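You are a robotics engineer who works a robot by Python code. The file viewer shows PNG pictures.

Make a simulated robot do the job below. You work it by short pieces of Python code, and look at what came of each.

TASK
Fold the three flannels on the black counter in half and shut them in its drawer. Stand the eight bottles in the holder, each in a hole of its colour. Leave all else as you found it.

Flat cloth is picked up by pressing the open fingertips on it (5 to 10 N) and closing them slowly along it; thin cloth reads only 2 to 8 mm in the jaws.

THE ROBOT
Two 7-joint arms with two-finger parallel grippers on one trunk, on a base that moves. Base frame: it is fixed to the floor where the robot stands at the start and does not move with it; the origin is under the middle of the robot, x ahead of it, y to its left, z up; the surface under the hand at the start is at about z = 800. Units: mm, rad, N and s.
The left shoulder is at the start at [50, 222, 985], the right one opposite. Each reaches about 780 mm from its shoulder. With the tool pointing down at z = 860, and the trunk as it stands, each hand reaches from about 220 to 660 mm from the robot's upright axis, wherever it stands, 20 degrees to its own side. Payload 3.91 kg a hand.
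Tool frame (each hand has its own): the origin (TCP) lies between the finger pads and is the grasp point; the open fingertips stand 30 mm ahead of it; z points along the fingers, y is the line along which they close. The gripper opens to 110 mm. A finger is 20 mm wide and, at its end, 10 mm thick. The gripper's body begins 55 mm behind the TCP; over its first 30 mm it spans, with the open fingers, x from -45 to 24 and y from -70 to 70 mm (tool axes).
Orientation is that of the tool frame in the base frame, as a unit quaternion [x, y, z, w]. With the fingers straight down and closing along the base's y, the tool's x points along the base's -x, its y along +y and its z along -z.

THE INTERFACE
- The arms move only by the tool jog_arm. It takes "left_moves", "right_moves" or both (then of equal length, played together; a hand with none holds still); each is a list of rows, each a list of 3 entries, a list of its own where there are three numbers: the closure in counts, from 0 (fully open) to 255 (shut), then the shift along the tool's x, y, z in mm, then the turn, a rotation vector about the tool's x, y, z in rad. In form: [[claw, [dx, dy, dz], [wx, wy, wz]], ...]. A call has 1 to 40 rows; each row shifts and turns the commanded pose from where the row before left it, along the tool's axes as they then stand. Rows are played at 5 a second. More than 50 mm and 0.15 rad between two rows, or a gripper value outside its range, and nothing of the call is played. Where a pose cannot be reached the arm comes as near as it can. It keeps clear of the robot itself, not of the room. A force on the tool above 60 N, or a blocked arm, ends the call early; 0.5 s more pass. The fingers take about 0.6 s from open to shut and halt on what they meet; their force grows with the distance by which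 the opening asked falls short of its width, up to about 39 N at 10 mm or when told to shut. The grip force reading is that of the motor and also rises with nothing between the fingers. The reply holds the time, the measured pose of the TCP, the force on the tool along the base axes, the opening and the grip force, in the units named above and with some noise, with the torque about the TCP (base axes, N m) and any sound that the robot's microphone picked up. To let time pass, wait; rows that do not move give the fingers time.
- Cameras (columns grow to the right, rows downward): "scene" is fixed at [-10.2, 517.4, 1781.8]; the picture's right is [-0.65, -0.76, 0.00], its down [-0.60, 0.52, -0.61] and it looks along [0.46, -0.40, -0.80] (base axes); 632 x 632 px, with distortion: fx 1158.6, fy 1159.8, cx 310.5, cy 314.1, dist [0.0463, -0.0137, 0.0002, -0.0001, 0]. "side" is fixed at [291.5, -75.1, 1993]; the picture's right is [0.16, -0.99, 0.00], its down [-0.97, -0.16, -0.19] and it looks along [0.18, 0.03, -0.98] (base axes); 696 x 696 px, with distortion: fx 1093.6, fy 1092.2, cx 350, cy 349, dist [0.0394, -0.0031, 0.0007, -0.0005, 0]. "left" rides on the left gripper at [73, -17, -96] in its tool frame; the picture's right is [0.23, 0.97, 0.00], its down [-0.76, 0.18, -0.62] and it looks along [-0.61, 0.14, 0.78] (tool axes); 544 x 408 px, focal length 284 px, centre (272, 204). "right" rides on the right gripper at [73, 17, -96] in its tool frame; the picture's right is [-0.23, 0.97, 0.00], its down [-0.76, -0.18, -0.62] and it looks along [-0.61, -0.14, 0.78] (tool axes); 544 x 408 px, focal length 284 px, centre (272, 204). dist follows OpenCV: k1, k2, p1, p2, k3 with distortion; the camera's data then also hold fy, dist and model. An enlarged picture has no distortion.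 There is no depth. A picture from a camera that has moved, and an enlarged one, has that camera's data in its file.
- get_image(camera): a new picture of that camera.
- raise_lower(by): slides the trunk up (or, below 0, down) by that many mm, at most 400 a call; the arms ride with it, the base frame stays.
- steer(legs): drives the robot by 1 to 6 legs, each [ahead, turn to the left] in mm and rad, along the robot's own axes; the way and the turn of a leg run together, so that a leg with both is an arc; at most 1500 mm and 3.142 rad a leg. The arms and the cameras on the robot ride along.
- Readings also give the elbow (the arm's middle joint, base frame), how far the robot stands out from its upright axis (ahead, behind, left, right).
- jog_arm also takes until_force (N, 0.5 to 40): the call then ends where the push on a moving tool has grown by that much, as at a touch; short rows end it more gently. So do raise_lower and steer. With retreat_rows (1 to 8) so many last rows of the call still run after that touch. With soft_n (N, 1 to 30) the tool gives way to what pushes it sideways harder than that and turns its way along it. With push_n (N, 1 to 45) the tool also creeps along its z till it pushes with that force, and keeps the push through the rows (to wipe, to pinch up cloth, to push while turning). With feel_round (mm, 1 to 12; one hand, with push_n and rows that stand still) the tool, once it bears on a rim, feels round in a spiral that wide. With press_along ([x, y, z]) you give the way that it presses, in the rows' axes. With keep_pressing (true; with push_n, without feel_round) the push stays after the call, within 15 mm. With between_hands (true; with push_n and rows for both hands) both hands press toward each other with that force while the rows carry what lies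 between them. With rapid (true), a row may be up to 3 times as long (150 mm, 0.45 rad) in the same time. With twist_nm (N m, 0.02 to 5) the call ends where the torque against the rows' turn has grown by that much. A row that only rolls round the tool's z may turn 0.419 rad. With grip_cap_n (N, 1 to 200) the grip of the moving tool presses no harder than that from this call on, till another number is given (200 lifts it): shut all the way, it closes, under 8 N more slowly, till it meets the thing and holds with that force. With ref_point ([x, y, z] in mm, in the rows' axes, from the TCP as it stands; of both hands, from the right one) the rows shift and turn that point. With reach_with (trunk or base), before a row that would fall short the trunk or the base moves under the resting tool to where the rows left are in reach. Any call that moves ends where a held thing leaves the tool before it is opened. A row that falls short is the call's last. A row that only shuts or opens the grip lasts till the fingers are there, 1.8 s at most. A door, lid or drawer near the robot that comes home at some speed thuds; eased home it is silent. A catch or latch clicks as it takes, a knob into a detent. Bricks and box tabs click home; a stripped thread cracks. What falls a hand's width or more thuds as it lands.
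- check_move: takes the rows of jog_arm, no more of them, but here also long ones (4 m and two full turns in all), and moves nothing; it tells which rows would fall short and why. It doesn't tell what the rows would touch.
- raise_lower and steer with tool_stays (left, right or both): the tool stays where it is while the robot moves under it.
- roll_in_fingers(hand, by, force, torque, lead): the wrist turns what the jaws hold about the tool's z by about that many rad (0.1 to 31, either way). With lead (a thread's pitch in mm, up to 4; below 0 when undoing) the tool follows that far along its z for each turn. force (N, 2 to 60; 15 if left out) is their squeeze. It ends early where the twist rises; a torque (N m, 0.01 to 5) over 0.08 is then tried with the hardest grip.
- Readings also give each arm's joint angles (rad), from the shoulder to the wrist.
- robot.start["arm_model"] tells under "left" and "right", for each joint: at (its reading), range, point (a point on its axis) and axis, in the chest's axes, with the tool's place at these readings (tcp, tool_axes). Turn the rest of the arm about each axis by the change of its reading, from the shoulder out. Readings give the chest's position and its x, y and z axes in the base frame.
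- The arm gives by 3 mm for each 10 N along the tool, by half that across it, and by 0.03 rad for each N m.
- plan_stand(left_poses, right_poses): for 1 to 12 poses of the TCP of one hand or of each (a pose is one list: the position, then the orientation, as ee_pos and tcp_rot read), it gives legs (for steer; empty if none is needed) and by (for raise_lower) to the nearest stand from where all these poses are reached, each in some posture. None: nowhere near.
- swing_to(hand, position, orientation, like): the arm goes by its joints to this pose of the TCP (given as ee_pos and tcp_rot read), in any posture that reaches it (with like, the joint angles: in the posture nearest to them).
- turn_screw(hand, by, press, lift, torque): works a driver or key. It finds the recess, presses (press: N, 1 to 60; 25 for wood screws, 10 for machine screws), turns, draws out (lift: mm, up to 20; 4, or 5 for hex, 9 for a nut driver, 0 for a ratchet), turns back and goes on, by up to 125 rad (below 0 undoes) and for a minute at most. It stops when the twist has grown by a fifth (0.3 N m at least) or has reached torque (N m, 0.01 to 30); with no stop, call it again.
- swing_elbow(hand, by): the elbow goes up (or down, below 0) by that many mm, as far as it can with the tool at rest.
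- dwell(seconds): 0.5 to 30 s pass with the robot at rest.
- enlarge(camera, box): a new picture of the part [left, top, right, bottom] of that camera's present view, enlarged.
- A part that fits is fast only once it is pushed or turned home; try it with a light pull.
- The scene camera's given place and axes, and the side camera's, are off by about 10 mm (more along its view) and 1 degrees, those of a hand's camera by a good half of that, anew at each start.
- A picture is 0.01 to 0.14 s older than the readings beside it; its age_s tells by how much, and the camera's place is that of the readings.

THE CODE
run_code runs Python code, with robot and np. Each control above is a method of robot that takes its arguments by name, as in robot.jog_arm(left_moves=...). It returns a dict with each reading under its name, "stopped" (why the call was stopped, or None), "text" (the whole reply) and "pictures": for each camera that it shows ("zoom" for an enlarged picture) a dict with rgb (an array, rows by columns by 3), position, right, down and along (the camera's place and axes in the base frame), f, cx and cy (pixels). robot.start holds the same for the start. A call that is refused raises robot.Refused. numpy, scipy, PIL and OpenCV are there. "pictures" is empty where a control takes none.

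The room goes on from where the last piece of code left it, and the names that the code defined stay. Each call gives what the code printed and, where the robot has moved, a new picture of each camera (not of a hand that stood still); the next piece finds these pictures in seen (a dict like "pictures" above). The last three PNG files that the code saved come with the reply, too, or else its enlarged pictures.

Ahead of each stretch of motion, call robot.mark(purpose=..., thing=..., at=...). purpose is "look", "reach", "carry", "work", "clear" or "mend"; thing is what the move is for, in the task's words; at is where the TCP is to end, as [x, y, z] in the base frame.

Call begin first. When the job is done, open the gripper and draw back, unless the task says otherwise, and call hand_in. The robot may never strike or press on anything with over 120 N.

Request:
begin()

```text
The code runs in /workdir/runs/start0.
t: 0.0
left_ee_pos: [361.2, 392.9, 859.1]
left_tcp_rot: [0.0, 1.0, 0.001, 0.0]
left_ft_force: [0.0, 0.0, 0.0]
left_torque: [0.0, 0.0, 0.0]
left_gripper_width: 110.0
left_grasp_force: 0.2
left_joint angles: [-0.279, 1.888, 0.3, 1.955, 1.855, -1.463, 0.461]
left_elbow: [96.0, 503.0, 1075.0]
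right_ee_pos: [401.3, 43.2, 873.1]
right_tcp_rot: [0.0, 1.0, 0.0, 0.0]
right_ft_force: [0.0, 0.0, 0.0]
right_torque: [0.0, 0.0, 0.0]
right_gripper_width: 110.0
right_grasp_force: 0.0
right_joint angles: [1.607, 0.103, -1.358, 1.546, -1.539, 1.789, -1.691]
right_elbow: [348.0, -233.0, 1000.0]
trunk travel left (down, up): [-227.0, 255.0]
robot x, y, heading: [1.9, 1.1, -0.003]
stands out: [450.0, 290.0, 570.0, 290.0]
chest position: [0.0, -0.0, 985.0]
chest axes: [[1.0, 0.0, 0.0], [0.0, 1.0, 0.0], [0.0, 0.0, 1.0]]
at 0 s; pictures: scene, right, left, side
```

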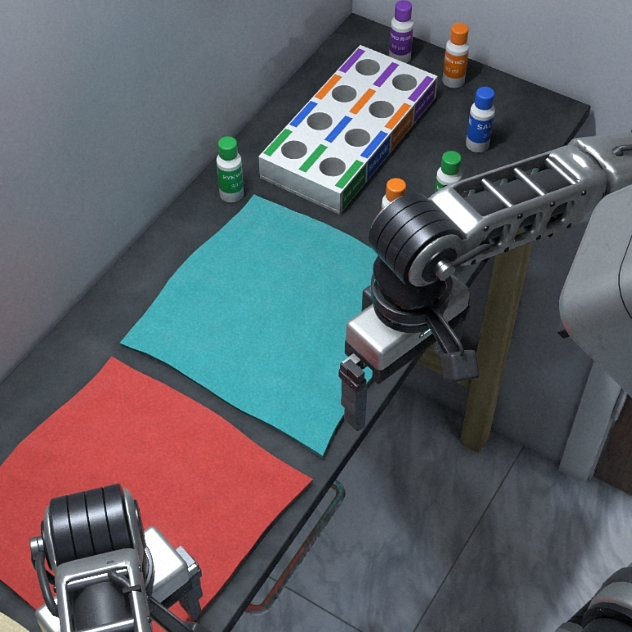

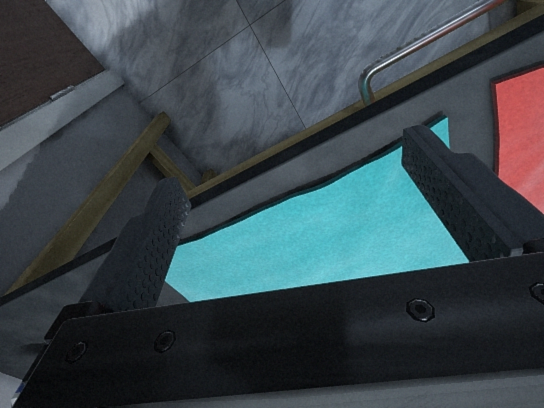

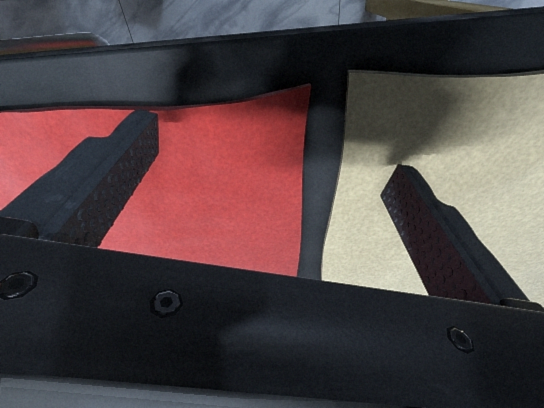

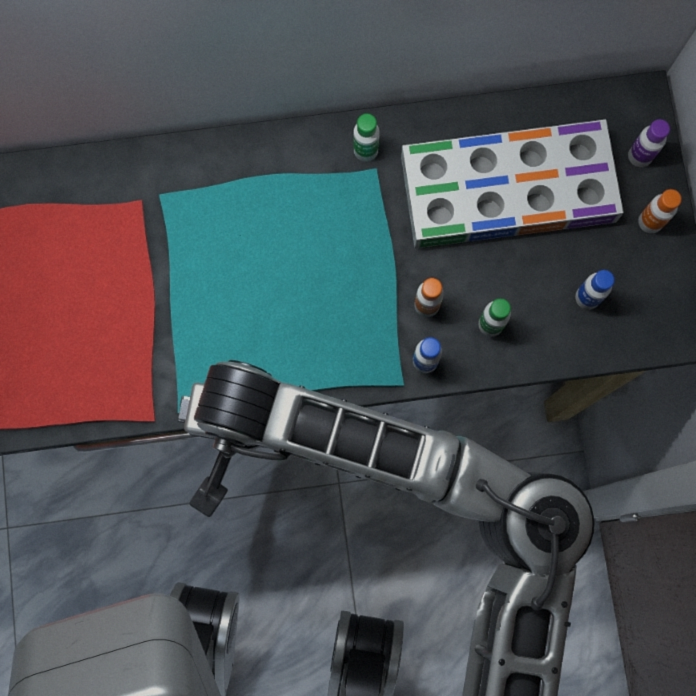

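```python
import numpy as np, cv2, json
from PIL import Image
S=robot.start
print(S.keys())
print(S['text'] if 'text' in S else '')
for k,v in S['pictures'].items():
    print(k,{a:(b if a!='rgb' else b.shape) for a,b in v.items()})
print(json.dumps(S['arm_model'],default=str))
print([m for m in dir(robot) if not m.startswith('_')])
```

```text
dict_keys(['stopped', 'text', 't', 'left_ee_pos', 'left_tcp_rot', 'left_ft_force', 'left_torque', 'left_gripper_width', 'left_grasp_force', 'left_joint angles', 'left_elbow', 'right_ee_pos', 'right_tcp_rot', 'right_ft_force', 'right_torque', 'right_gripper_width', 'right_grasp_force', 'right_joint angles', 'right_elbow', 'trunk travel left (down, up)', 'robot x, y, heading', 'stands out', 'chest position', 'chest axes', 'pictures', 'arm_model'])
t: 0.0
left_ee_pos: [361.2, 392.9, 859.1]
left_tcp_rot: [0.0, 1.0, 0.001, 0.0]
left_ft_force: [0.0, 0.0, 0.0]
left_torque: [0.0, 0.0, 0.0]
left_gripper_width: 110.0
left_grasp_force: 0.2
left_joint angles: [-0.279, 1.888, 0.3, 1.955, 1.855, -1.463, 0.461]
left_elbow: [96.0, 503.0, 1075.0]
right_ee_pos: [401.3, 43.2, 873.1]
right_tcp_rot: [0.0, 1.0, 0.0, 0.0]
right_ft_force: [0.0, 0.0, 0.0]
right_torque: [0.0, 0.0, 0.0]
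right_gripper_width: 110.0
right_grasp_force: 0.0
right_joint angles: [1.607, 0.103, -1.358, 1.546, -1.539, 1.789, -1.691]
right_elbow: [348.0, -233.0, 1000.0]
trunk travel left (down, up): [-227.0, 255.0]
robot x, y, heading: [1.9, 1.1, -0.003]
stands out: [450.0, 290.0, 570.0, 290.0]
chest position: [0.0, -0.0, 985.0]
chest axes: [[1.0, 0.0, 0.0], [0.0, 1.0, 0.0], [0.0, 0.0, 1.0]]
scene {'position': array([ -10.2,  517.4, 1781.8]), 'right': array([-0.6545, -0.756 ,  0.    ]), 'down': array([-0.6019,  0.521 , -0.6052]), 'along': array([ 0.4576, -0.3961, -0.7961]), 'f': 1158.6, 'cx': 310.5, 'cy': 314.1, 'fy': 1159.8, 'dist': array([ 0.0463, -0.0137,  0.0002, -0.0001,  0.    ]), 'model': 'radial', 'age_s': 0.08, 'rgb': (632, 632, 3)}
right {'position': array([328.6,  60.6, 968.5]), 'right': array([ 2.294e-01,  9.733e-01, -5.000e-04]), 'down': array([ 0.7618, -0.1793,  0.6225]), 'along': array([ 0.6058, -0.1432, -0.7826]), 'f': 283.7, 'cx': 272.0, 'cy': 204.0, 'age_s': 0.052, 'rgb': (408, 544, 3)}
left {'position': array([289.4, 376.5, 954.1]), 'right': array([-0.2251,  0.9743,  0.0014]), 'down': array([0.7628, 0.1753, 0.6224]), 'along': array([ 0.6062,  0.1411, -0.7827]), 'f': 283.7, 'cx': 272.0, 'cy': 204.0, 'age_s': 0.055, 'rgb': (408, 544, 3)}
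side {'position': array([ 291.5,  -75.1, 1993. ]), 'right': array([ 0.1641, -0.9864,  0.    ]), 'down': array([-0.969 , -0.1612, -0.1873]), 'along': array([ 0.1848,  0.0307, -0.9823]), 'f': 1093.6, 'cx': 350.0, 'cy': 349.0, 'fy': 1092.2, 'dist': array([ 0.0394, -0.0031,  0.0007, -0.0005,  0.    ]), 'model': 'radial', 'age_s': 0.053, 'rgb': (696, 696, 3)}
{"left": {"at": [-0.28013, 1.88932, 0.29932, 1.95547, 1.85581, -1.46311, 0.46112], "range": [[-1.15192, 2.96706], [-0.40143, 2.56563], [-2.56563, 2.56563], [0.03491, 2.51327], [-2.86234, 2.86234], [-2.00713, 2.00713], [-3.00197, 3.00197]], "point": [[50.0, 157.8, 0.0], [50.0, 222.2, 0.0], [57.7, 307.0, 26.9], [95.7, 503.0, 89.6], [186.8, 479.2, 85.3], [361.2, 392.6, 64.1], [361.2, 392.7, 9.1]], "axis": [[0.0, -1.0, 0.0], [0.961, 0.0, -0.2765], [-0.0866, -0.9497, -0.3009], [0.0325, 0.2992, -0.9536], [-0.8904, 0.442, 0.1083], [-0.4448, -0.8956, -0.0012], [0.0002, -0.0014, 1.0]], "slides": [false, false, false, false, false, false, false], "tcp": [361.2, 392.9, -125.9], "tool_axes": [[-1.0, -0.0002, 0.0002], [-0.0002, 1.0, 0.0014], [-0.0002, 0.0014, -1.0]]}, "right": {"at": [1.60745, 0.10315, -1.35734, 1.54636, -1.53886, 1.78861, -1.69105], "range": [[-1.15192, 2.96706], [-0.40143, 2.56563], [-2.56563, 2.56563], [0.03491, 2.51327], [-2.86234, 2.86234], [-2.00713, 2.00713], [-3.00197, 3.00197]], "point": [[50.0, -157.8, 0.0], [50.0, -222.2, 0.0], [138.7, -231.4, 3.3], [347.7, -233.5, 15.2], [378.3, -146.7, 35.7], [401.2, 43.2, 78.1], [401.2, 43.2, 23.1]], "axis": [[0.0, -1.0, 0.0], [0.0367, 0.0, -0.9993], [0.994, -0.103, 0.0365], [-0.0577, -0.2108, 0.9758], [0.1171, 0.9693, 0.2163], [-0.9928, 0.12, -0.0001], [0.0001, 0.0002, -1.0]], "slides": [false, false, false, false, false, false, false], "tcp": [401.3, 43.2, -111.9], "tool_axes":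 [[-1.0, 0.0001, -0.0001], [0.0001, 1.0, 0.0002], [0.0001, 0.0002, -1.0]]}}
['Refused', 'start']
at 0 s; pictures: none, as the robot has not moved
```

```python
from scipy.spatial.transform import Rotation as Rot
def ray(c,u,v):
    fx=c['f'];fy=c.get('fy',fx)
    if 'dist' in c and c['dist'] is not None:
        K=np.array([[fx,0,c['cx']],[0,fy,c['cy']],[0,0,1.]])
        p=cv2.undistortPoints(np.array([[[u,v]]],float),K,np.array(c['dist'],float))[0,0]
    else: p=np.array([(u-c['cx'])/fx,(v-c['cy'])/fy])
    d=np.array(c['along'])+p[0]*np.array(c['right'])+p[1]*np.array(c['down'])
    return np.array(c['position'],float),d/np.linalg.norm(d)
def onz(c,u,v,z):
    o,d=ray(c,u,v); return o+d*(z-o[2])/d[2]
def proj(c,P):
    P=np.array(P,float)-c['position']
    x=P@c['right']/(P@c['along']);y=P@c['down']/(P@c['along'])
    if 'dist' in c and c['dist'] is not None:
        k1,k2,p1,p2,k3=c['dist'];r2=x*x+y*y
        s=1+k1*r2+k2*r2*r2+k3*r2**3
        x,y=x*s+2*p1*x*y+p2*(r2+2*x*x),y*s+p1*(r2+2*y*y)+2*p2*x*y
    return np.array([c['cx']+c['f']*x,c['cy']+c.get('fy',c['f'])*y])
def tri(obs):
    A=np.zeros((3,3));b=np.zeros(3);rs=[]
    for c,u,v in obs:
        o,d=ray(c,u,v);M=np.eye(3)-np.outer(d,d);A+=M;b+=M@o;rs.append((o,M))
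    P=np.linalg.solve(A,b)
    return P,[round(float(np.linalg.norm(M@(P-o))),1) for o,M in rs]
np.set_printoptions(precision=1,suppress=True,linewidth=160)
P0=S['pictures']
z1=robot.enlarge(camera='side',box=[340,80,696,436])
z2=robot.enlarge(camera='scene',box=[200,0,520,320])
Z1=z1['pictures']['zoom'];Z2=z2['pictures']['zoom']
print({a:(b if a!='rgb' else b.shape) for a,b in Z1.items()})
print({a:(b if a!='rgb' else b.shape) for a,b in Z2.items()})
```

```text
{'position': array([ 291.5,  -75.1, 1993. ]), 'right': array([ 0.2, -1. ,  0. ]), 'down': array([-1. , -0.2, -0.2]), 'along': array([ 0.2,  0. , -1. ]), 'f': 2138.6, 'cx': 20.6, 'cy': 525.7, 'age_s': 0.053, 'rgb': (696, 696, 3)}
{'position': array([ -10.2,  517.4, 1781.8]), 'right': array([-0.7, -0.8,  0. ]), 'down': array([-0.6,  0.5, -0.6]), 'along': array([ 0.5, -0.4, -0.8]), 'f': 2290.5, 'cx': 218.3, 'cy': 619.2, 'age_s': 0.08, 'rgb': (632, 632, 3)}
at 0 s; pictures: 002_zoom.png, 003_zoom.png
```

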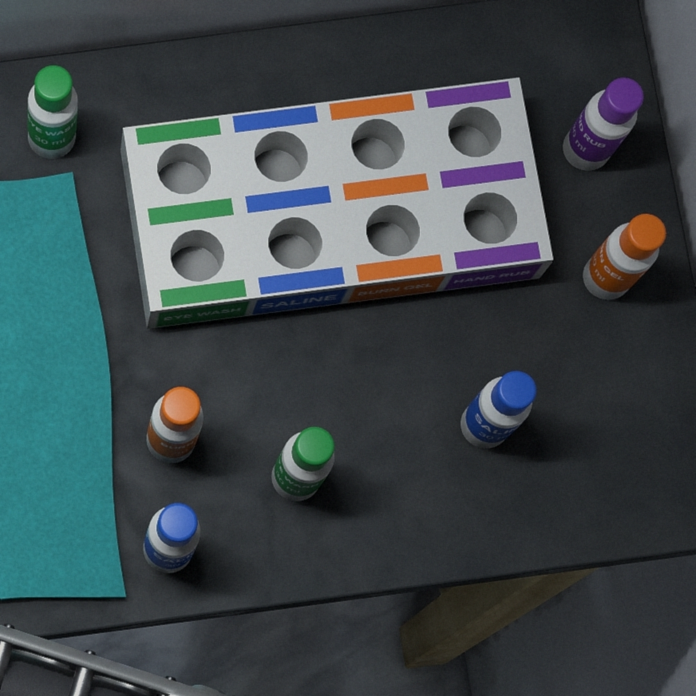

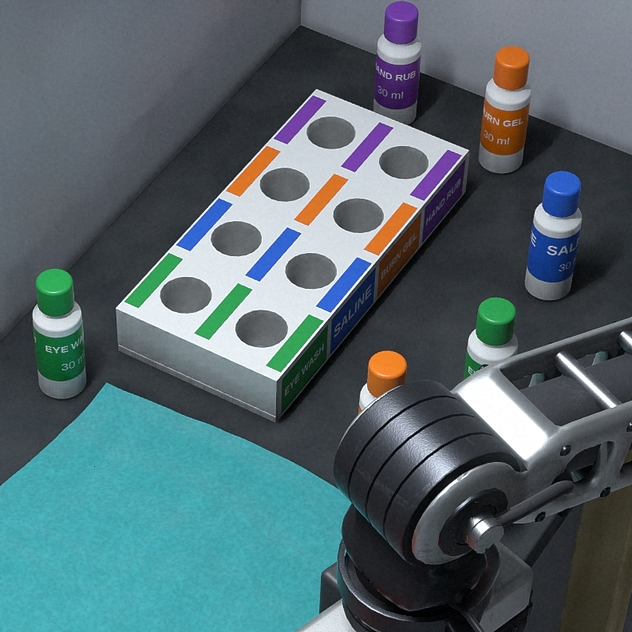

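```python
pairs={'hFL':((123,127),(117,307)),'hFR':((520,78),(317,90)),'hNR':((553,259),(468,151)),'hNL':((150,310),(277,380)),
'g1':((53,82),(54,280)),'p1':((624,94),(401,10)),'o1':((646,231),(512,56)),'b1':((517,388),(562,181)),'g2':((316,443),(497,308)),'o2':((181,403),(387,362)),
'tealFR':((73,172),(107,383)),
'h_g_far':((184,168),(185,295)),'h_p_far':((474,131),(331,132)),'h_g_near':((197,255),(262,328)),'h_p_near':((490,217),(404,161))}
for k,(a,b) in pairs.items():
    print(k,*tri([(Z1,*a),(Z2,*b)]))
sd=P0['side'];sc=P0['scene']
for k,(a,b) in {'tealFL':((160,194),(121,343)),'redFR':((142,200),(113,358)),'redNR':((154,421),(313,480)),'tealFR':((377,169),(254,195))}.items():
    print(k,*tri([(sd,*a),(sc,*b)]))
for k,a in {'tealNR':(404,386),'edge1':(0,455),'edge2':(696,362),'back1':(0,152),'back2':(667,71),'handle':(76,449)}.items():
    print(k,onz(sd,*a,800))
for k,a in {'tealNL':(323,456),'cornerFR':(352,13),'cornerNR':(590,104),'edge':(222,630),'beige':(0,612),'beige2':(28,631)}.items():
    print(k,onz(sc,*a,800))
for k,a in {'redNL':(310,84),'beigeNR':(349,70),'beigeedge':(543,74),'redleftedge':(298,275),'beigeredge':(322,280),'cedge':(0,55),'cedge2':(543,8)}.items():
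    print(k,onz(P0['left'],*a,800))
for k,a in {'tealNL':(448,116),'redNR':(495,83),'cedge':(0,303),'cedge2':(543,10)}.items():
    print(k,onz(P0['right'],*a,800))
z3=robot.enlarge(camera='scene',box=[180,400,420,632])
z4=robot.enlarge(camera='side',box=[0,340,260,600])
z5=robot.enlarge(camera='right',box=[300,0,544,180])
```

```text
hFL [747.7 -59.2 832.3] [1.3, 1.3]
hFR [ 817.  -280.4  827.9] [0.8, 0.8]
hNR [ 711.9 -311.7  828.8] [0.3, 0.3]
hNL [643.  -90.9 832.6] [0.9, 0.9]
g1 [749.  -17.5 879.5] [0.9, 0.9]
p1 [ 794.9 -329.2  878. ] [0.4, 0.4]
o1 [ 718.3 -349.7  878.1] [0.2, 0.2]
b1 [ 619.  -290.7  879.5] [0.1, 0.1]
g2 [ 570.9 -188.6  879.9] [0.3, 0.3]
o2 [ 580.6 -114.2  880.3] [0.3, 0.3]
tealFR [727.7 -34.1 801.6] [1.1, 1.1]
h_g_far [730.4 -97.1 830. ] [0.7, 0.7]
h_p_far [ 779.4 -257.8  830.7] [0.8, 0.8]
h_g_near [ 679.6 -112.1  831.8] [0.8, 0.8]
h_p_near [ 729.5 -273.   831.5] [0.7, 0.7]
tealFL [656.3 204.  800.6] [1.7, 1.7]
redFR [645.  222.  802.6] [2.1, 2.1]
redNR [400.5 159.5 804. ] [0.7, 0.7]
tealFR [727.6 -34.2 800.4] [0.7, 0.7]
tealNR [ 484.7 -103.4  800. ]
edge1 [338.  317.6 800. ]
edge2 [ 564.3 -417.1  800. ]
back1 [677.  394.7 800. ]
back2 [ 901.  -346.9  800. ]
handle [357.7 238.  800. ]
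tealNL [415.2 133.1 800. ]
cornerFR [ 895.7 -339.3  800. ]
cornerNR [ 574.3 -442.8  800. ]
edge [341.6 315.8 800. ]
beige [483.8 453.6 800. ]
beige2 [452.6 444.4 800. ]
redNL [326.7 405.6 800. ]
beigeNR [315.9 422.7 800. ]
beigeedge [295.4 519.7 800. ]
redleftedge [480.3 443.9 800. ]
beigeredge [482.3 466.5 800. ]
cedge [347.9 253.7 800. ]
cedge2 [272.1 497.4 800. ]
tealNL [417.  149.7 800. ]
redNR [402.7 172.8 800. ]
cedge [ 523.  -279.1  800. ]
cedge2 [371.  187.3 800. ]
at 0 s; pictures: 004_zoom.png, 005_zoom.png, 006_zoom.png
```

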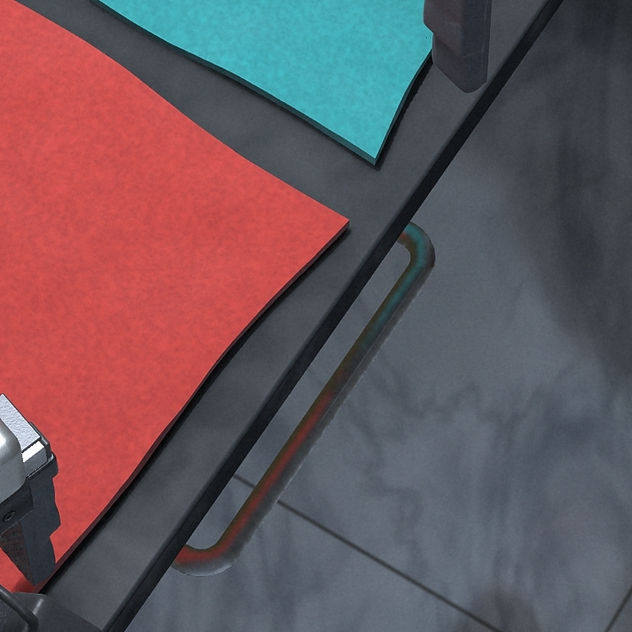

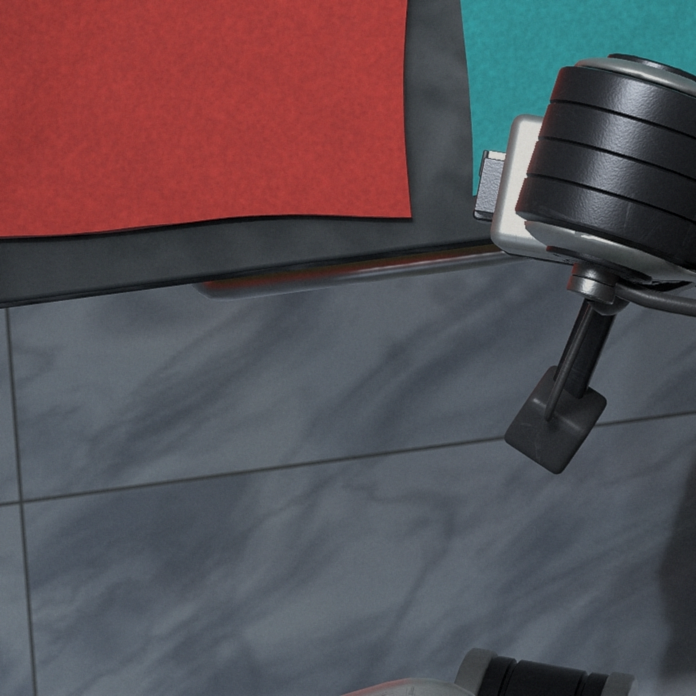

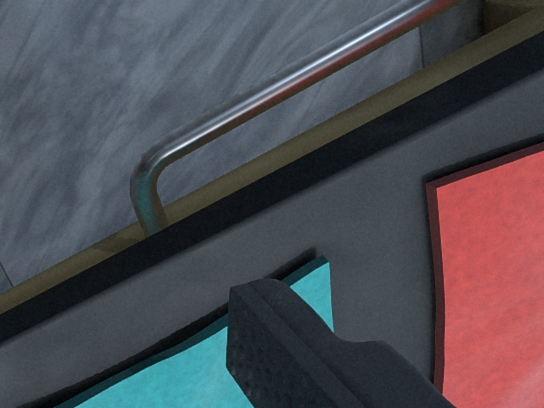

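```python
Z3=z3['pictures']['zoom'];Z4=z4['pictures']['zoom'];Z5=z5['pictures']['zoom']
th=np.arctan2(564.3-338,317.6+417.1);print('theta',round(th,4))
nn=np.array([np.cos(th),np.sin(th),0]);uu=np.array([-np.sin(th),np.cos(th),0]);zz=np.array([0,0,1.])
def C(P): P=np.array(P,float);return np.array([P@nn,P@uu,P[2]])
def B(n,u,z): return n*nn+u*uu+z*zz
P,e=tri([(Z3,422,255),(Z5,147,172)]);print('handle R',P,C(P),e)
P,e=tri([(Z3,212,563),(Z4,207,288)]);print('handle L',P,C(P),e)
P,e=tri([(Z3,212,563),(P0['left'],95,41)]);print('handle L',P,C(P),e)
P,e=tri([(Z3,349,220),(Z4,412,217),(Z5,434,187)]);print('redNR',P,C(P),e)
P,e=tri([(Z3,376,158),(Z5,329,261)]);print('tealNL',P,C(P),e)
for k,p in dict(tealFR=[727.6,-34.2,800],tealFL=[656.3,204,800],tealNR=[484.7,-103.4,800],tealNL=[415.2,133.1,800],redFR=[645,222,800],redNR=[400.5,159.5,800],redNL=[326.7,405.6,800],beigeNR=[315.9,422.7,800],cFR=[895.7,-339.3,800],cNR=[574.3,-442.8,800],e1=[338,317.6,800],e2=[347.9,253.7,800],e3=[272.1,497.4,800],e4=[523,-279,800],e5=[371,187.3,800]).items(): print(k,C(p))
z6=robot.enlarge(camera='left',box=[300,0,544,183])
z7=robot.enlarge(camera='left',box=[0,0,244,183])
z8=robot.enlarge(camera='scene',box=[380,100,632,632])
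```

```text
theta 0.2988
handle R [404.7 119.3 726.9] [421.9  -5.1 726.9] [1.5, 1.5]
handle L [363.8 258.3 715. ] [423.7 139.8 715. ] [0.5, 0.5]
handle L [353.9 263.2 730.1] [415.7 147.4 730.1] [4.0, 4.0]
redNR [398.4 160.9 812.6] [428.1  36.5 812.6] [1.4, 4.2, 3.2]
tealNL [407.9 140.  818.1] [431.   13.7 818.1] [0.1, 0.1]
tealFR [ 685.3 -246.9  800. ]
tealFL [687.3   1.8 800. ]
tealNR [ 432.8 -241.5  800. ]
tealNL [436.   5. 800.]
redFR [681.8  22.3 800. ]
redNR [429.7  34.5 800. ]
redNL [431.6 291.5 800. ]
beigeNR [426.3 311.  800. ]
cFR [ 756.1 -587.9  800. ]
cNR [ 418.5 -592.2  800. ]
e1 [416.5 204.  800. ]
e2 [407.2 140.  800. ]
e3 [406.5 395.3 800. ]
e4 [ 417.7 -420.6  800. ]
e5 [409.7  69.8 800. ]
at 0 s; pictures: 007_zoom.png, 008_zoom.png, 009_zoom.png
```

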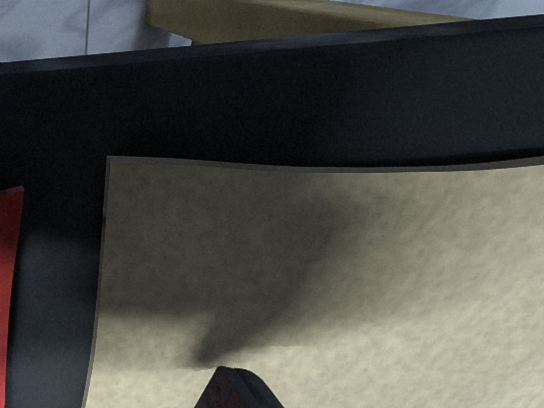

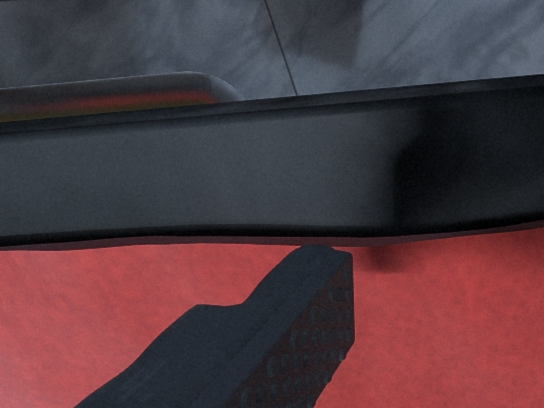

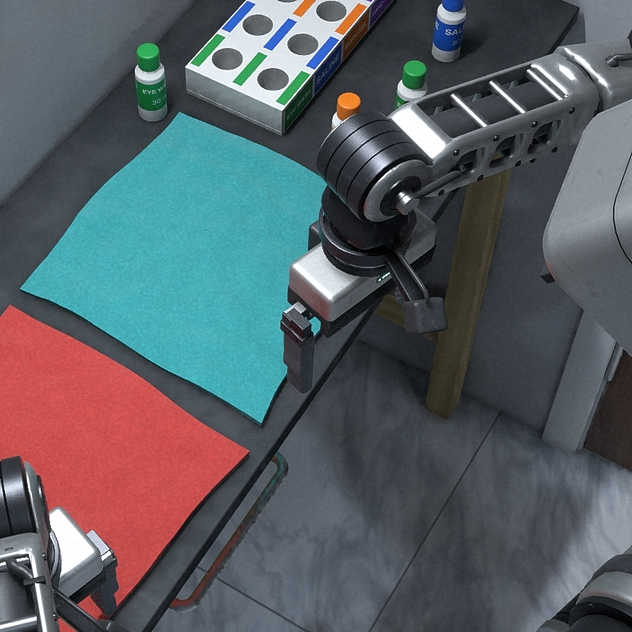

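```python
def pose(r,h): return np.array(r[h+'_ee_pos'],float),Rot.from_quat(r[h+'_tcp_rot']).as_matrix()
def fingers(r,h):
    p,R=pose(r,h);w=r[h+'_gripper_width']/2;segs=[]
    for s in(-1,1):
        c=[(x,s*y,z) for x in(-10,10) for y in (w,w+10) for z in (30,-10)]
        for i in range(8):
            for j in range(i):
                if sum(a!=b for a,b in zip(c[i],c[j]))==1: segs.append((p+R@c[i],p+R@c[j]))
    return segs
def draw(c,segs,name,sc=1,box=None,pts=()):
    im=cv2.resize(np.ascontiguousarray(c['rgb']),None,fx=sc,fy=sc,interpolation=cv2.INTER_CUBIC)
    im=(255*(im/255.)**0.7).astype(np.uint8)
    for a,b in segs:
        if (a-c['position'])@c['along']<5 or (b-c['position'])@c['along']<5: continue
        cv2.line(im,tuple(np.round((proj(c,a)+.5)*sc-.5).astype(int).tolist()),tuple(np.round((proj(c,b)+.5)*sc-.5).astype(int).tolist()),(255,255,0),1,cv2.LINE_AA)
    for p in pts:
        cv2.drawMarker(im,tuple(np.round((proj(c,p)+.5)*sc-.5).astype(int).tolist()),(255,0,255),cv2.MARKER_CROSS,10,1)
    if box: im=im[int(box[1]*sc):int(box[3]*sc),int(box[0]*sc):int(box[2]*sc)]
    Image.fromarray(im).save(name)
draw(P0['right'],fingers(S,'right'),'a.png',2)
draw(P0['left'],fingers(S,'left'),'b.png',2)
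draw(P0['scene'],fingers(S,'left')+fingers(S,'right'),'c.png',3,(120,300,420,632))
```

```text
at 0 s; pictures: a.png, b.png, c.png
```

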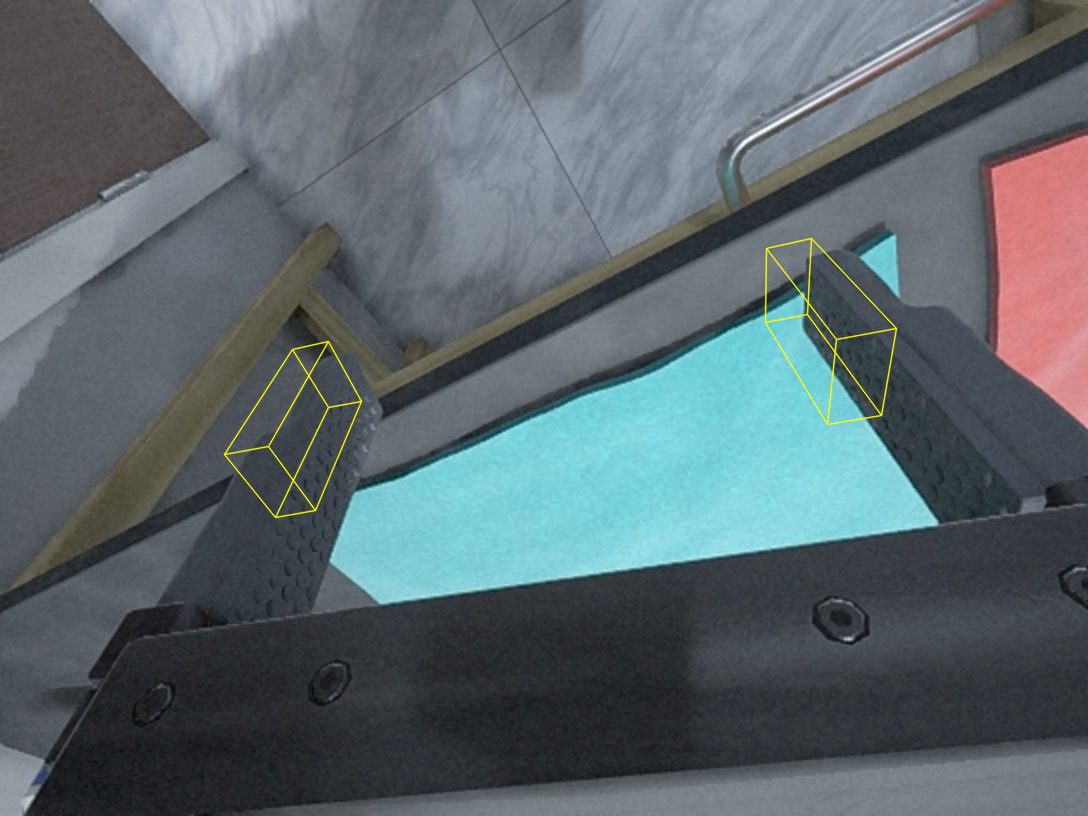

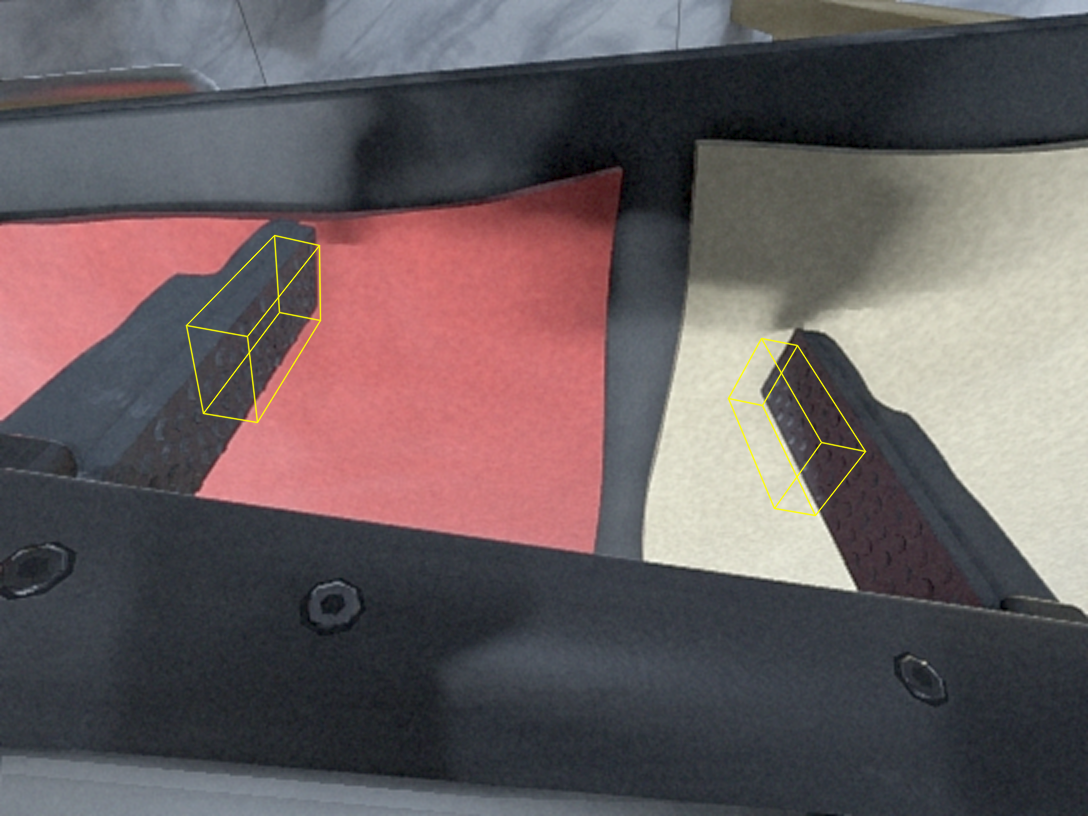

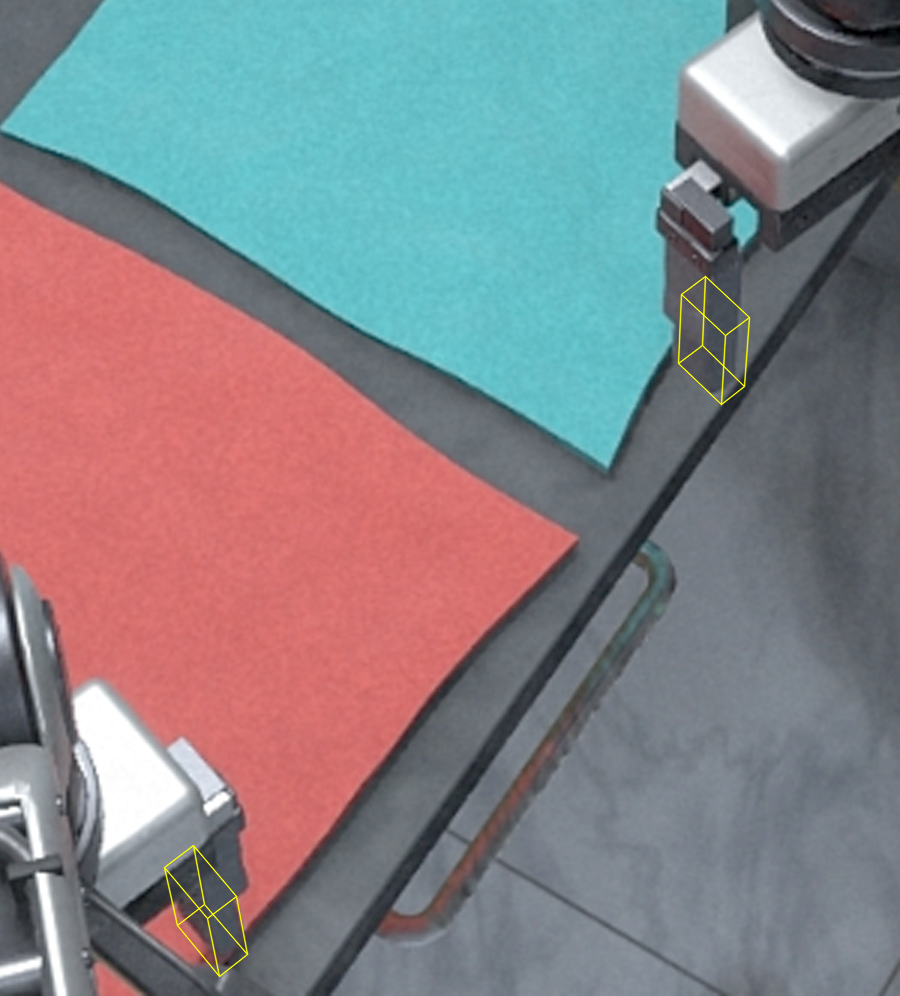

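```python
from scipy.optimize import least_squares
AM=S['arm_model']
def fk(h,q,full=False):
    m=AM[h];R=np.eye(3);t=np.zeros(3);pts=[];axs=[]
    for i in range(7):
        a=np.array(m['axis'][i],float);a/=np.linalg.norm(a);p=np.array(m['point'][i],float)
        pts.append(R@p+t);axs.append(R@a)
        Ri=Rot.from_rotvec(a*(q[i]-m['at'][i])).as_matrix()
        t=R@(p-Ri@p)+t;R=R@Ri
    P=R@np.array(m['tcp'])+t;Rt=R@np.array(m['tool_axes']).T
    return (P,Rt,np.array(pts),np.array(axs)) if full else (P,Rt)
for h in('left','right'):
    P,Rt,pts,axs=fk(h,np.zeros(7),True);print(h,P,'\n',np.round(Rt,2),'\n',pts,'\n',axs)
zr=robot.enlarge(camera='right',box=[100,150,236,252])['pictures']['zoom']
zr2=robot.enlarge(camera='right',box=[370,105,506,207])['pictures']['zoom']
def big(c,name,sc=2,g=0.55):
    im=cv2.resize(np.ascontiguousarray(c['rgb']),None,fx=sc,fy=sc,interpolation=cv2.INTER_CUBIC)
    im=(255*(im/255.)**g).astype(np.uint8)
    if name: Image.fromarray(im).save(name)
    return im
zl=robot.enlarge(camera='left',box=[60,95,196,197])['pictures']['zoom']
zl2=robot.enlarge(camera='left',box=[350,150,486,252])['pictures']['zoom']
Image.fromarray(np.vstack([np.hstack([big(zr,None,1),big(zr2,None,1)]),np.hstack([big(zl,None,1),big(zl2,None,1)])])).save('a.png')
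for z in(zr,zr2,zl,zl2):print(z['f'],z['cx'],z['cy'],z['rgb'].shape)
print(robot.check_move(left_moves=[[0,[0,0,-200],[0,0,-0.3]]]))
```

```text
left [  50.   222.2 -775.6] 
 [[-1. -0.  0.]
 [-0.  1. -0.]
 [-0. -0. -1.]] 
 [[  50.   157.8    0. ]
 [  50.   222.2    0. ]
 [  50.   222.2  -89.3]
 [  70.   222.1 -297.6]
 [  50.   222.2 -389.7]
 [  50.   222.2 -585.6]
 [  50.   222.2 -640.6]] 
 [[ 0. -1.  0.]
 [ 1.  0. -0.]
 [ 0.  0.  1.]
 [ 0. -1.  0.]
 [-0. -0.  1.]
 [ 0. -1.  0.]
 [-0.  0.  1.]]
right [  50.1 -222.3 -775.7] 
 [[-1.  0.  0.]
 [ 0.  1. -0.]
 [-0. -0. -1.]] 
 [[  50.  -157.8    0. ]
 [  50.  -222.2    0. ]
 [  50.  -222.2  -89.2]
 [  70.  -222.2 -297.6]
 [  50.  -222.2 -389.8]
 [  50.  -222.2 -585.7]
 [  50.  -222.2 -640.7]] 
 [[ 0. -1.  0.]
 [-1.  0. -0.]
 [ 0. -0. -1.]
 [-0. -1.  0.]
 [ 0. -0. -1.]
 [-0. -1.  0.]
 [ 0. -0. -1.]]
1135.0 688.0 216.0 (408, 544, 3)
1135.0 -392.0 396.0 (408, 544, 3)
1135.0 848.0 436.0 (408, 544, 3)
1135.0 -312.0 216.0 (408, 544, 3)
{'stopped': None, 'text': 'every row is in reach', 'every row is in reach': '', 'pictures': {}}
at 0 s; pictures: scene, side, a.png
```

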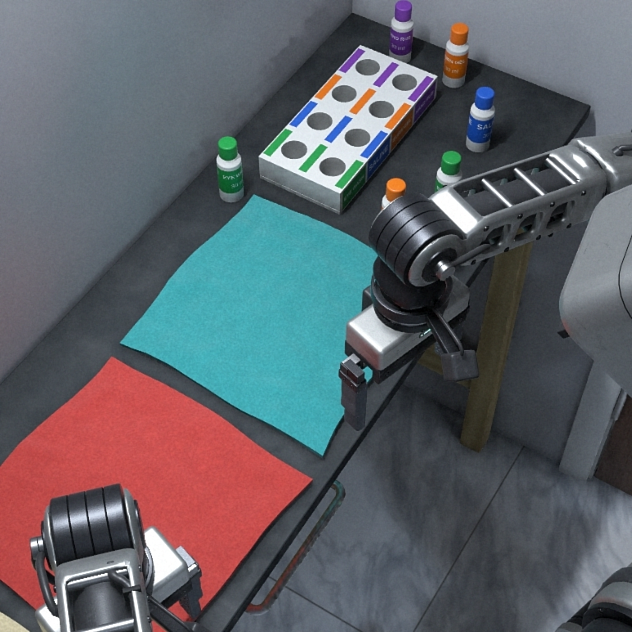

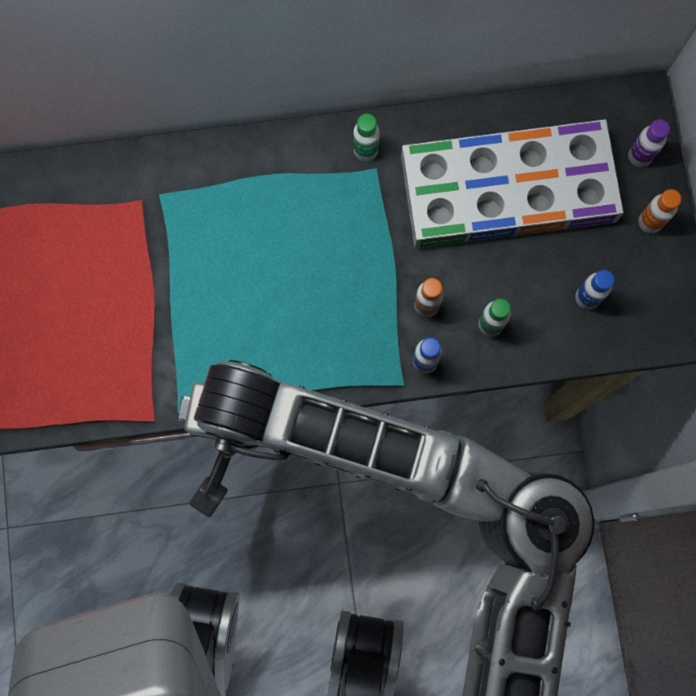

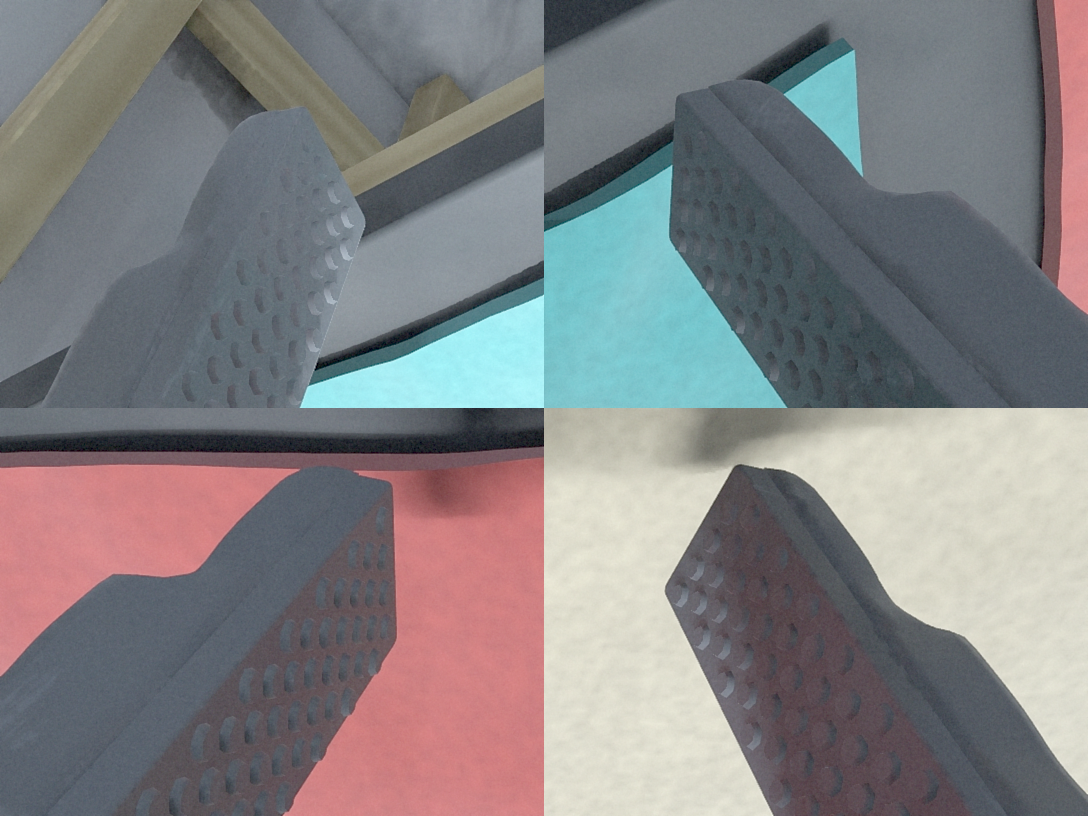

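```python
from scipy.interpolate import CubicSpline, PchipInterpolator
from scipy.spatial.transform import RotationSpline, Slerp
Rz=lambda a:Rot.from_rotvec([0,0,a]).as_matrix()
RV=lambda v:Rot.from_rotvec(v).as_matrix()
RD=np.diag([-1.,1,-1])
last=S
CMD={h:(np.round(pose(S,h)[0],1),RD.copy()) for h in('left','right')}
CLAW={'left':0,'right':0}
claw=lambda w:int(round(np.clip((110-w)/110*255,0,255)))
def dense(p0,R0,c0,wps,blend=40):
    # polyline through waypoints with rounded corners; returns samples of pos, rotvec (rel. to R0), claw
    P=[p0]+[np.array(w[0],float) for w in wps];Rs=[R0];cs=[c0]
    for w in wps:
        Rs.append(w[1] if len(w)>1 and w[1] is not None else Rs[-1]);cs.append(w[2] if len(w)>2 and w[2] is not None else cs[-1])
    return np.array(P),Rs,np.array(cs,float)
def plan(moves,v=42,w=0.13,blend=0.35,ease=True,nrows=None,cv=45):
    # moves: {hand:[(pos,R,claw),...]} with equal numbers of waypoints
    D={h:dense(*CMD[h],CLAW[h],m) for h,m in moves.items()}
    K=len(next(iter(moves.values())))
    T=np.zeros(K)
    for h,(P,Rs,cs) in D.items():
        assert len(P)==K+1
        for k in range(K):
            T[k]=max(T[k],np.linalg.norm(P[k+1]-P[k])/v,Rot.from_matrix(Rs[k].T@Rs[k+1]).magnitude()/w,abs(cs[k+1]-cs[k])/cv,1e-3)
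    tk=np.r_[0,np.cumsum(T)];tot=tk[-1]
    N=nrows or max(1,int(np.ceil(tot+(1.5 if ease and tot>1 else 0))))
    sp=np.ones(N)
    if ease and N>=4: sp[0]=.5;sp[-1]=.35;sp[-2]=.75
    ts=np.cumsum(sp)/sp.sum()*tot
    out={}
    for h,(P,Rs,cs) in D.items():
        sl=Slerp(tk,Rot.from_matrix(np.array(Rs)))
        lin=lambda t:np.array([np.interp(t,tk,P[:,i]) for i in range(3)])
        res=[]
        for t in ts:
            t=min(t,tot);p=lin(t)
            for k in range(1,K):
                b=blend*min(T[k-1],T[k])
                if b>0 and abs(t-tk[k])<b:
                    s=(t-tk[k]+b)/(2*b);p=(1-s)**2*lin(tk[k]-b)+2*s*(1-s)*P[k]+s*s*lin(tk[k]+b)
            res.append((p,sl(t).as_matrix(),int(round(np.interp(t,tk,cs)))))
        out[h]=res
    return out
def torows(h,res,start=None):
    p,R=start or CMD[h];rows=[]
    for q,Q,c in res:
        rows.append([int(c),(R.T@(q-p)).tolist(),Rot.from_matrix(R.T@Q).as_rotvec().tolist()]);p,R=q,Q
    return rows
def check(pl):
    return robot.check_move(**{h+'_moves':torows(h,r) for h,r in pl.items()})['text']
def show(r,hs=('left','right')):
    print('t',r['t'],'stopped',r['stopped'],'base',r.get('robot x, y, heading'),'out',r.get('stands out'),'chest',r.get('chest position'))
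    for h in hs:
        p,R=pose(r,h)
        print(h,'C',C(p),'err',C(p-CMD[h][0]),'rerr %.3f'%Rot.from_matrix(CMD[h][1].T@R).magnitude(),'F',C(r[h+'_ft_force']),'w',r[h+'_gripper_width'],'gf',r[h+'_grasp_force'],'q',r[h+'_joint angles'],'el',C(r[h+'_elbow']))
    for k in r:
        if k not in S and k not in('pictures',): print('  ',k,r[k])
def run(pl,quiet=False,sync=False,**kw):
    global last
    r=robot.jog_arm(**{h+'_moves':torows(h,x) for h,x in pl.items()},**kw);last=r
    for h,x in pl.items():
        CMD[h]=(x[-1][0].copy(),x[-1][1].copy());CLAW[h]=x[-1][2]
        if r['stopped'] or sync: CMD[h]=pose(r,h)
    if not quiet: show(r,tuple(pl))
    return r
def fakecam(h,p,R):
    p0,R0=pose(S,h);c=P0[h];M=R@R0.T
    return dict(c,position=p+M@(c['position']-p0),right=M@c['right'],down=M@c['down'],along=M@c['along'])
pL=np.array([320,430,1060.]);RL=Rz(0.62)@RD
c=fakecam('left',pL,RL)
for q in[(416,300),(416,560),(416,740),(590,740),(760,740),(760,300),(760,100)]: print(q,proj(c,B(*q,800)))
pl=plan({'left':[(pL,RL,0)]});print(len(pl['left']),check(pl))
```

```text
(416, 300) [266.6  38.2]
(416, 560) [427.6 150.1]
(416, 740) [503.9 203.2]
(590, 740) [417.3 263.9]
(760, 740) [357.  306.1]
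(760, 300) [165.3 232.1]
(760, 100) [ 35.9 182.2]
7 every row is in reach
at 0 s; pictures: scene, side
```

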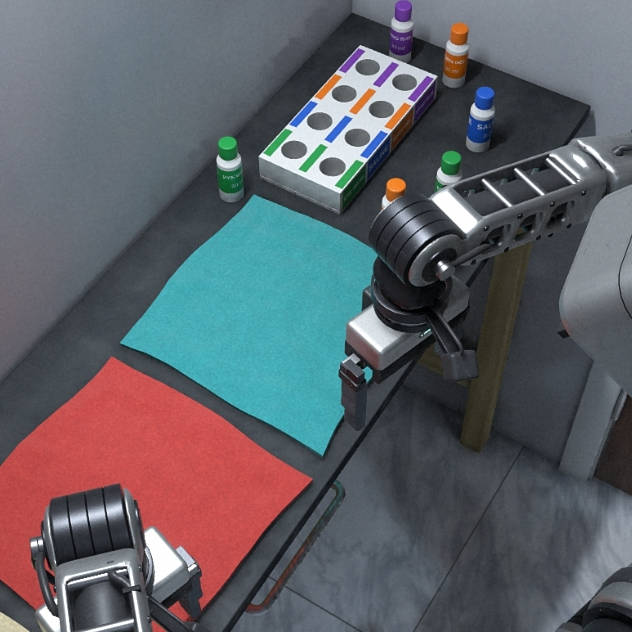

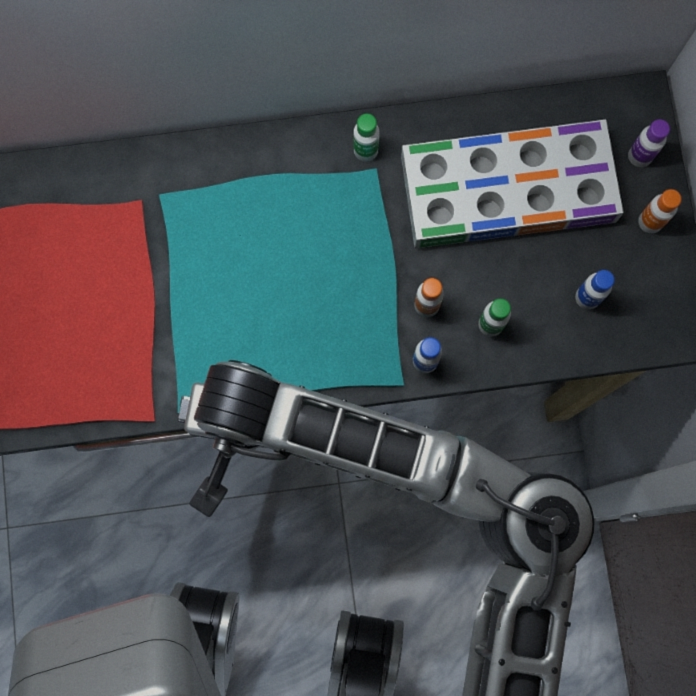

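```python
pL=np.array([350,440,1050.]);RL=Rz(0.62)@RV([0,-0.25,0])@RD
c=fakecam('left',pL,RL)
for q in[(416,300),(416,560),(416,740),(590,740),(760,740),(760,300),(760,100)]: print(q,proj(c,B(*q,800)))
pl=plan({'left':[(pL,RL,0)]})
robot.mark(purpose='look',thing='left end of the black counter',at=pL.tolist())
r=run(pl);P1=r['pictures'];r1=r
print(P1.keys())
big(P1['left'],'a.png',2,0.7);
```

```text
(416, 300) [300.7 -76.3]
(416, 560) [482.9  85.7]
(416, 740) [556.4 151. ]
(590, 740) [441.3 210.8]
(760, 740) [371.  247.2]
(760, 300) [179.8 169.4]
(760, 100) [ 39.6 112.3]
t 1.9 stopped None base [1.9, 1.1, -0.003] out [450.0, 290.0, 550.0, 290.0] chest [0.0, -0.0, 985.0]
left C [ 463.8  316.8 1050.6] err [-0.2 -0.7  0.6] rerr 0.004 F [-0.7 -1.  -1.4] w 110.0 gf 0.1 q [0.112, 2.044, 0.361, 1.74, 1.944, -1.759, 0.897] el [ 193.1  447.  1128. ]
   left joints allow a turn about the tool's z of [3.84, -2.269]
dict_keys([])
Traceback (most recent call last):
  File "code8", line 9, in <module>
    big(P1['left'],'a.png',2,0.7);
        ~~^^^^^^^^
KeyError: 'left'
at 2 s; pictures: scene, left, side
```

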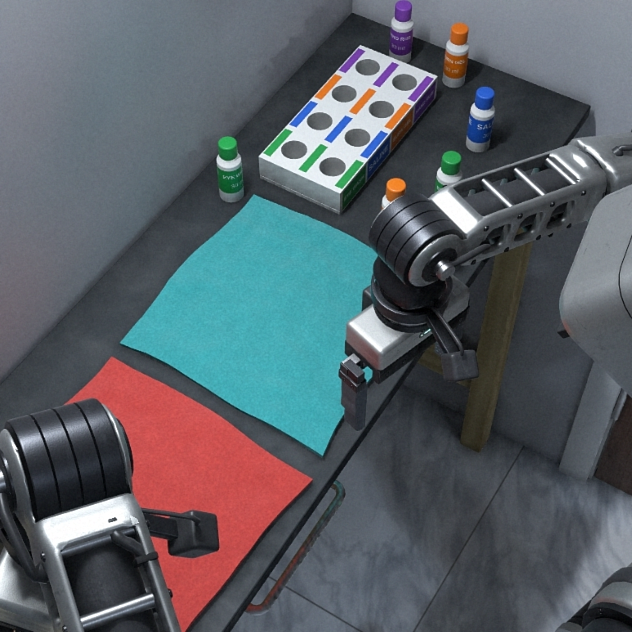

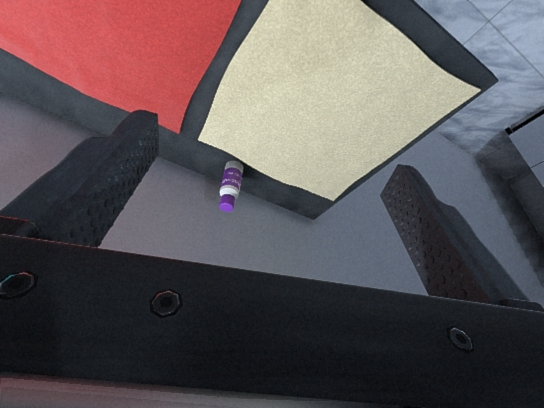

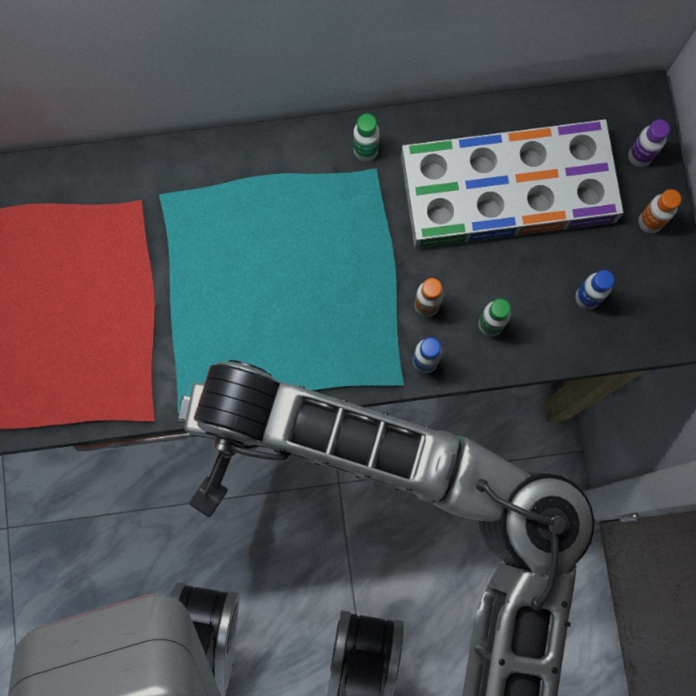

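```python
P1=dict(seen)
def zoom(cam,box): return robot.enlarge(camera=cam,box=list(box))['pictures']['zoom']
L1=P1['left']
for k,a in {'beigeFR':(198,140),'beigeFL':(333,201),'beigeNL':(481,90),'redFL':(179,133),'cNL':(498,80),'cFL':(315,219),'botbase':(235,166)}.items(): print(k,C(onz(L1,*a,803)))
print('cap',C(onz(L1,226,208,880)))
print('floor r',onz(P0['right'],249.5,25.5,0),'left1',onz(L1,489,21,0))
for a in[(341,484),(7,527)]: print('floor side',onz(sd,*a,0))
print('floor scene',onz(sc,523,447,0),onz(sc,418,632,0),onz(sc,272,579,0))
ZL1=zoom('left',[150,90,350,240])
ZL2=zoom('left',[400,0,544,108])
Image.fromarray(np.hstack([big(ZL1,None,1),big(ZL2,None,1)])).save('a.png')
Zs1=zoom('scene',[410,360,610,560])
Zd1=zoom('side',[480,330,696,546])
Image.fromarray(np.hstack([big(Zs1,None,1),big(Zd1,None,1)[:632]])).save('b.png')
```

```text
beigeFR [680.6 303.1 803. ]
beigeFL [679.  557.5 803. ]
beigeNL [420.6 559.9 803. ]
redFL [683.6 275.5 803. ]
cNL [403.8 563.4 803. ]
cFL [742.9 566.4 803. ]
botbase [698.7 371.5 803. ]
cap [709.1 373.3 880. ]
floor r [417.9 -28.1   0. ] left1 [  39.7 1112.9    0. ]
floor side [417.9 -37.6   0. ]
floor side [245.5 539.4   0. ]
floor scene [ 543.7 -460.5    0. ] [421.2 -82.6   0. ] [642.6  36.    0. ]
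at 2 s; pictures: a.png, b.png
```

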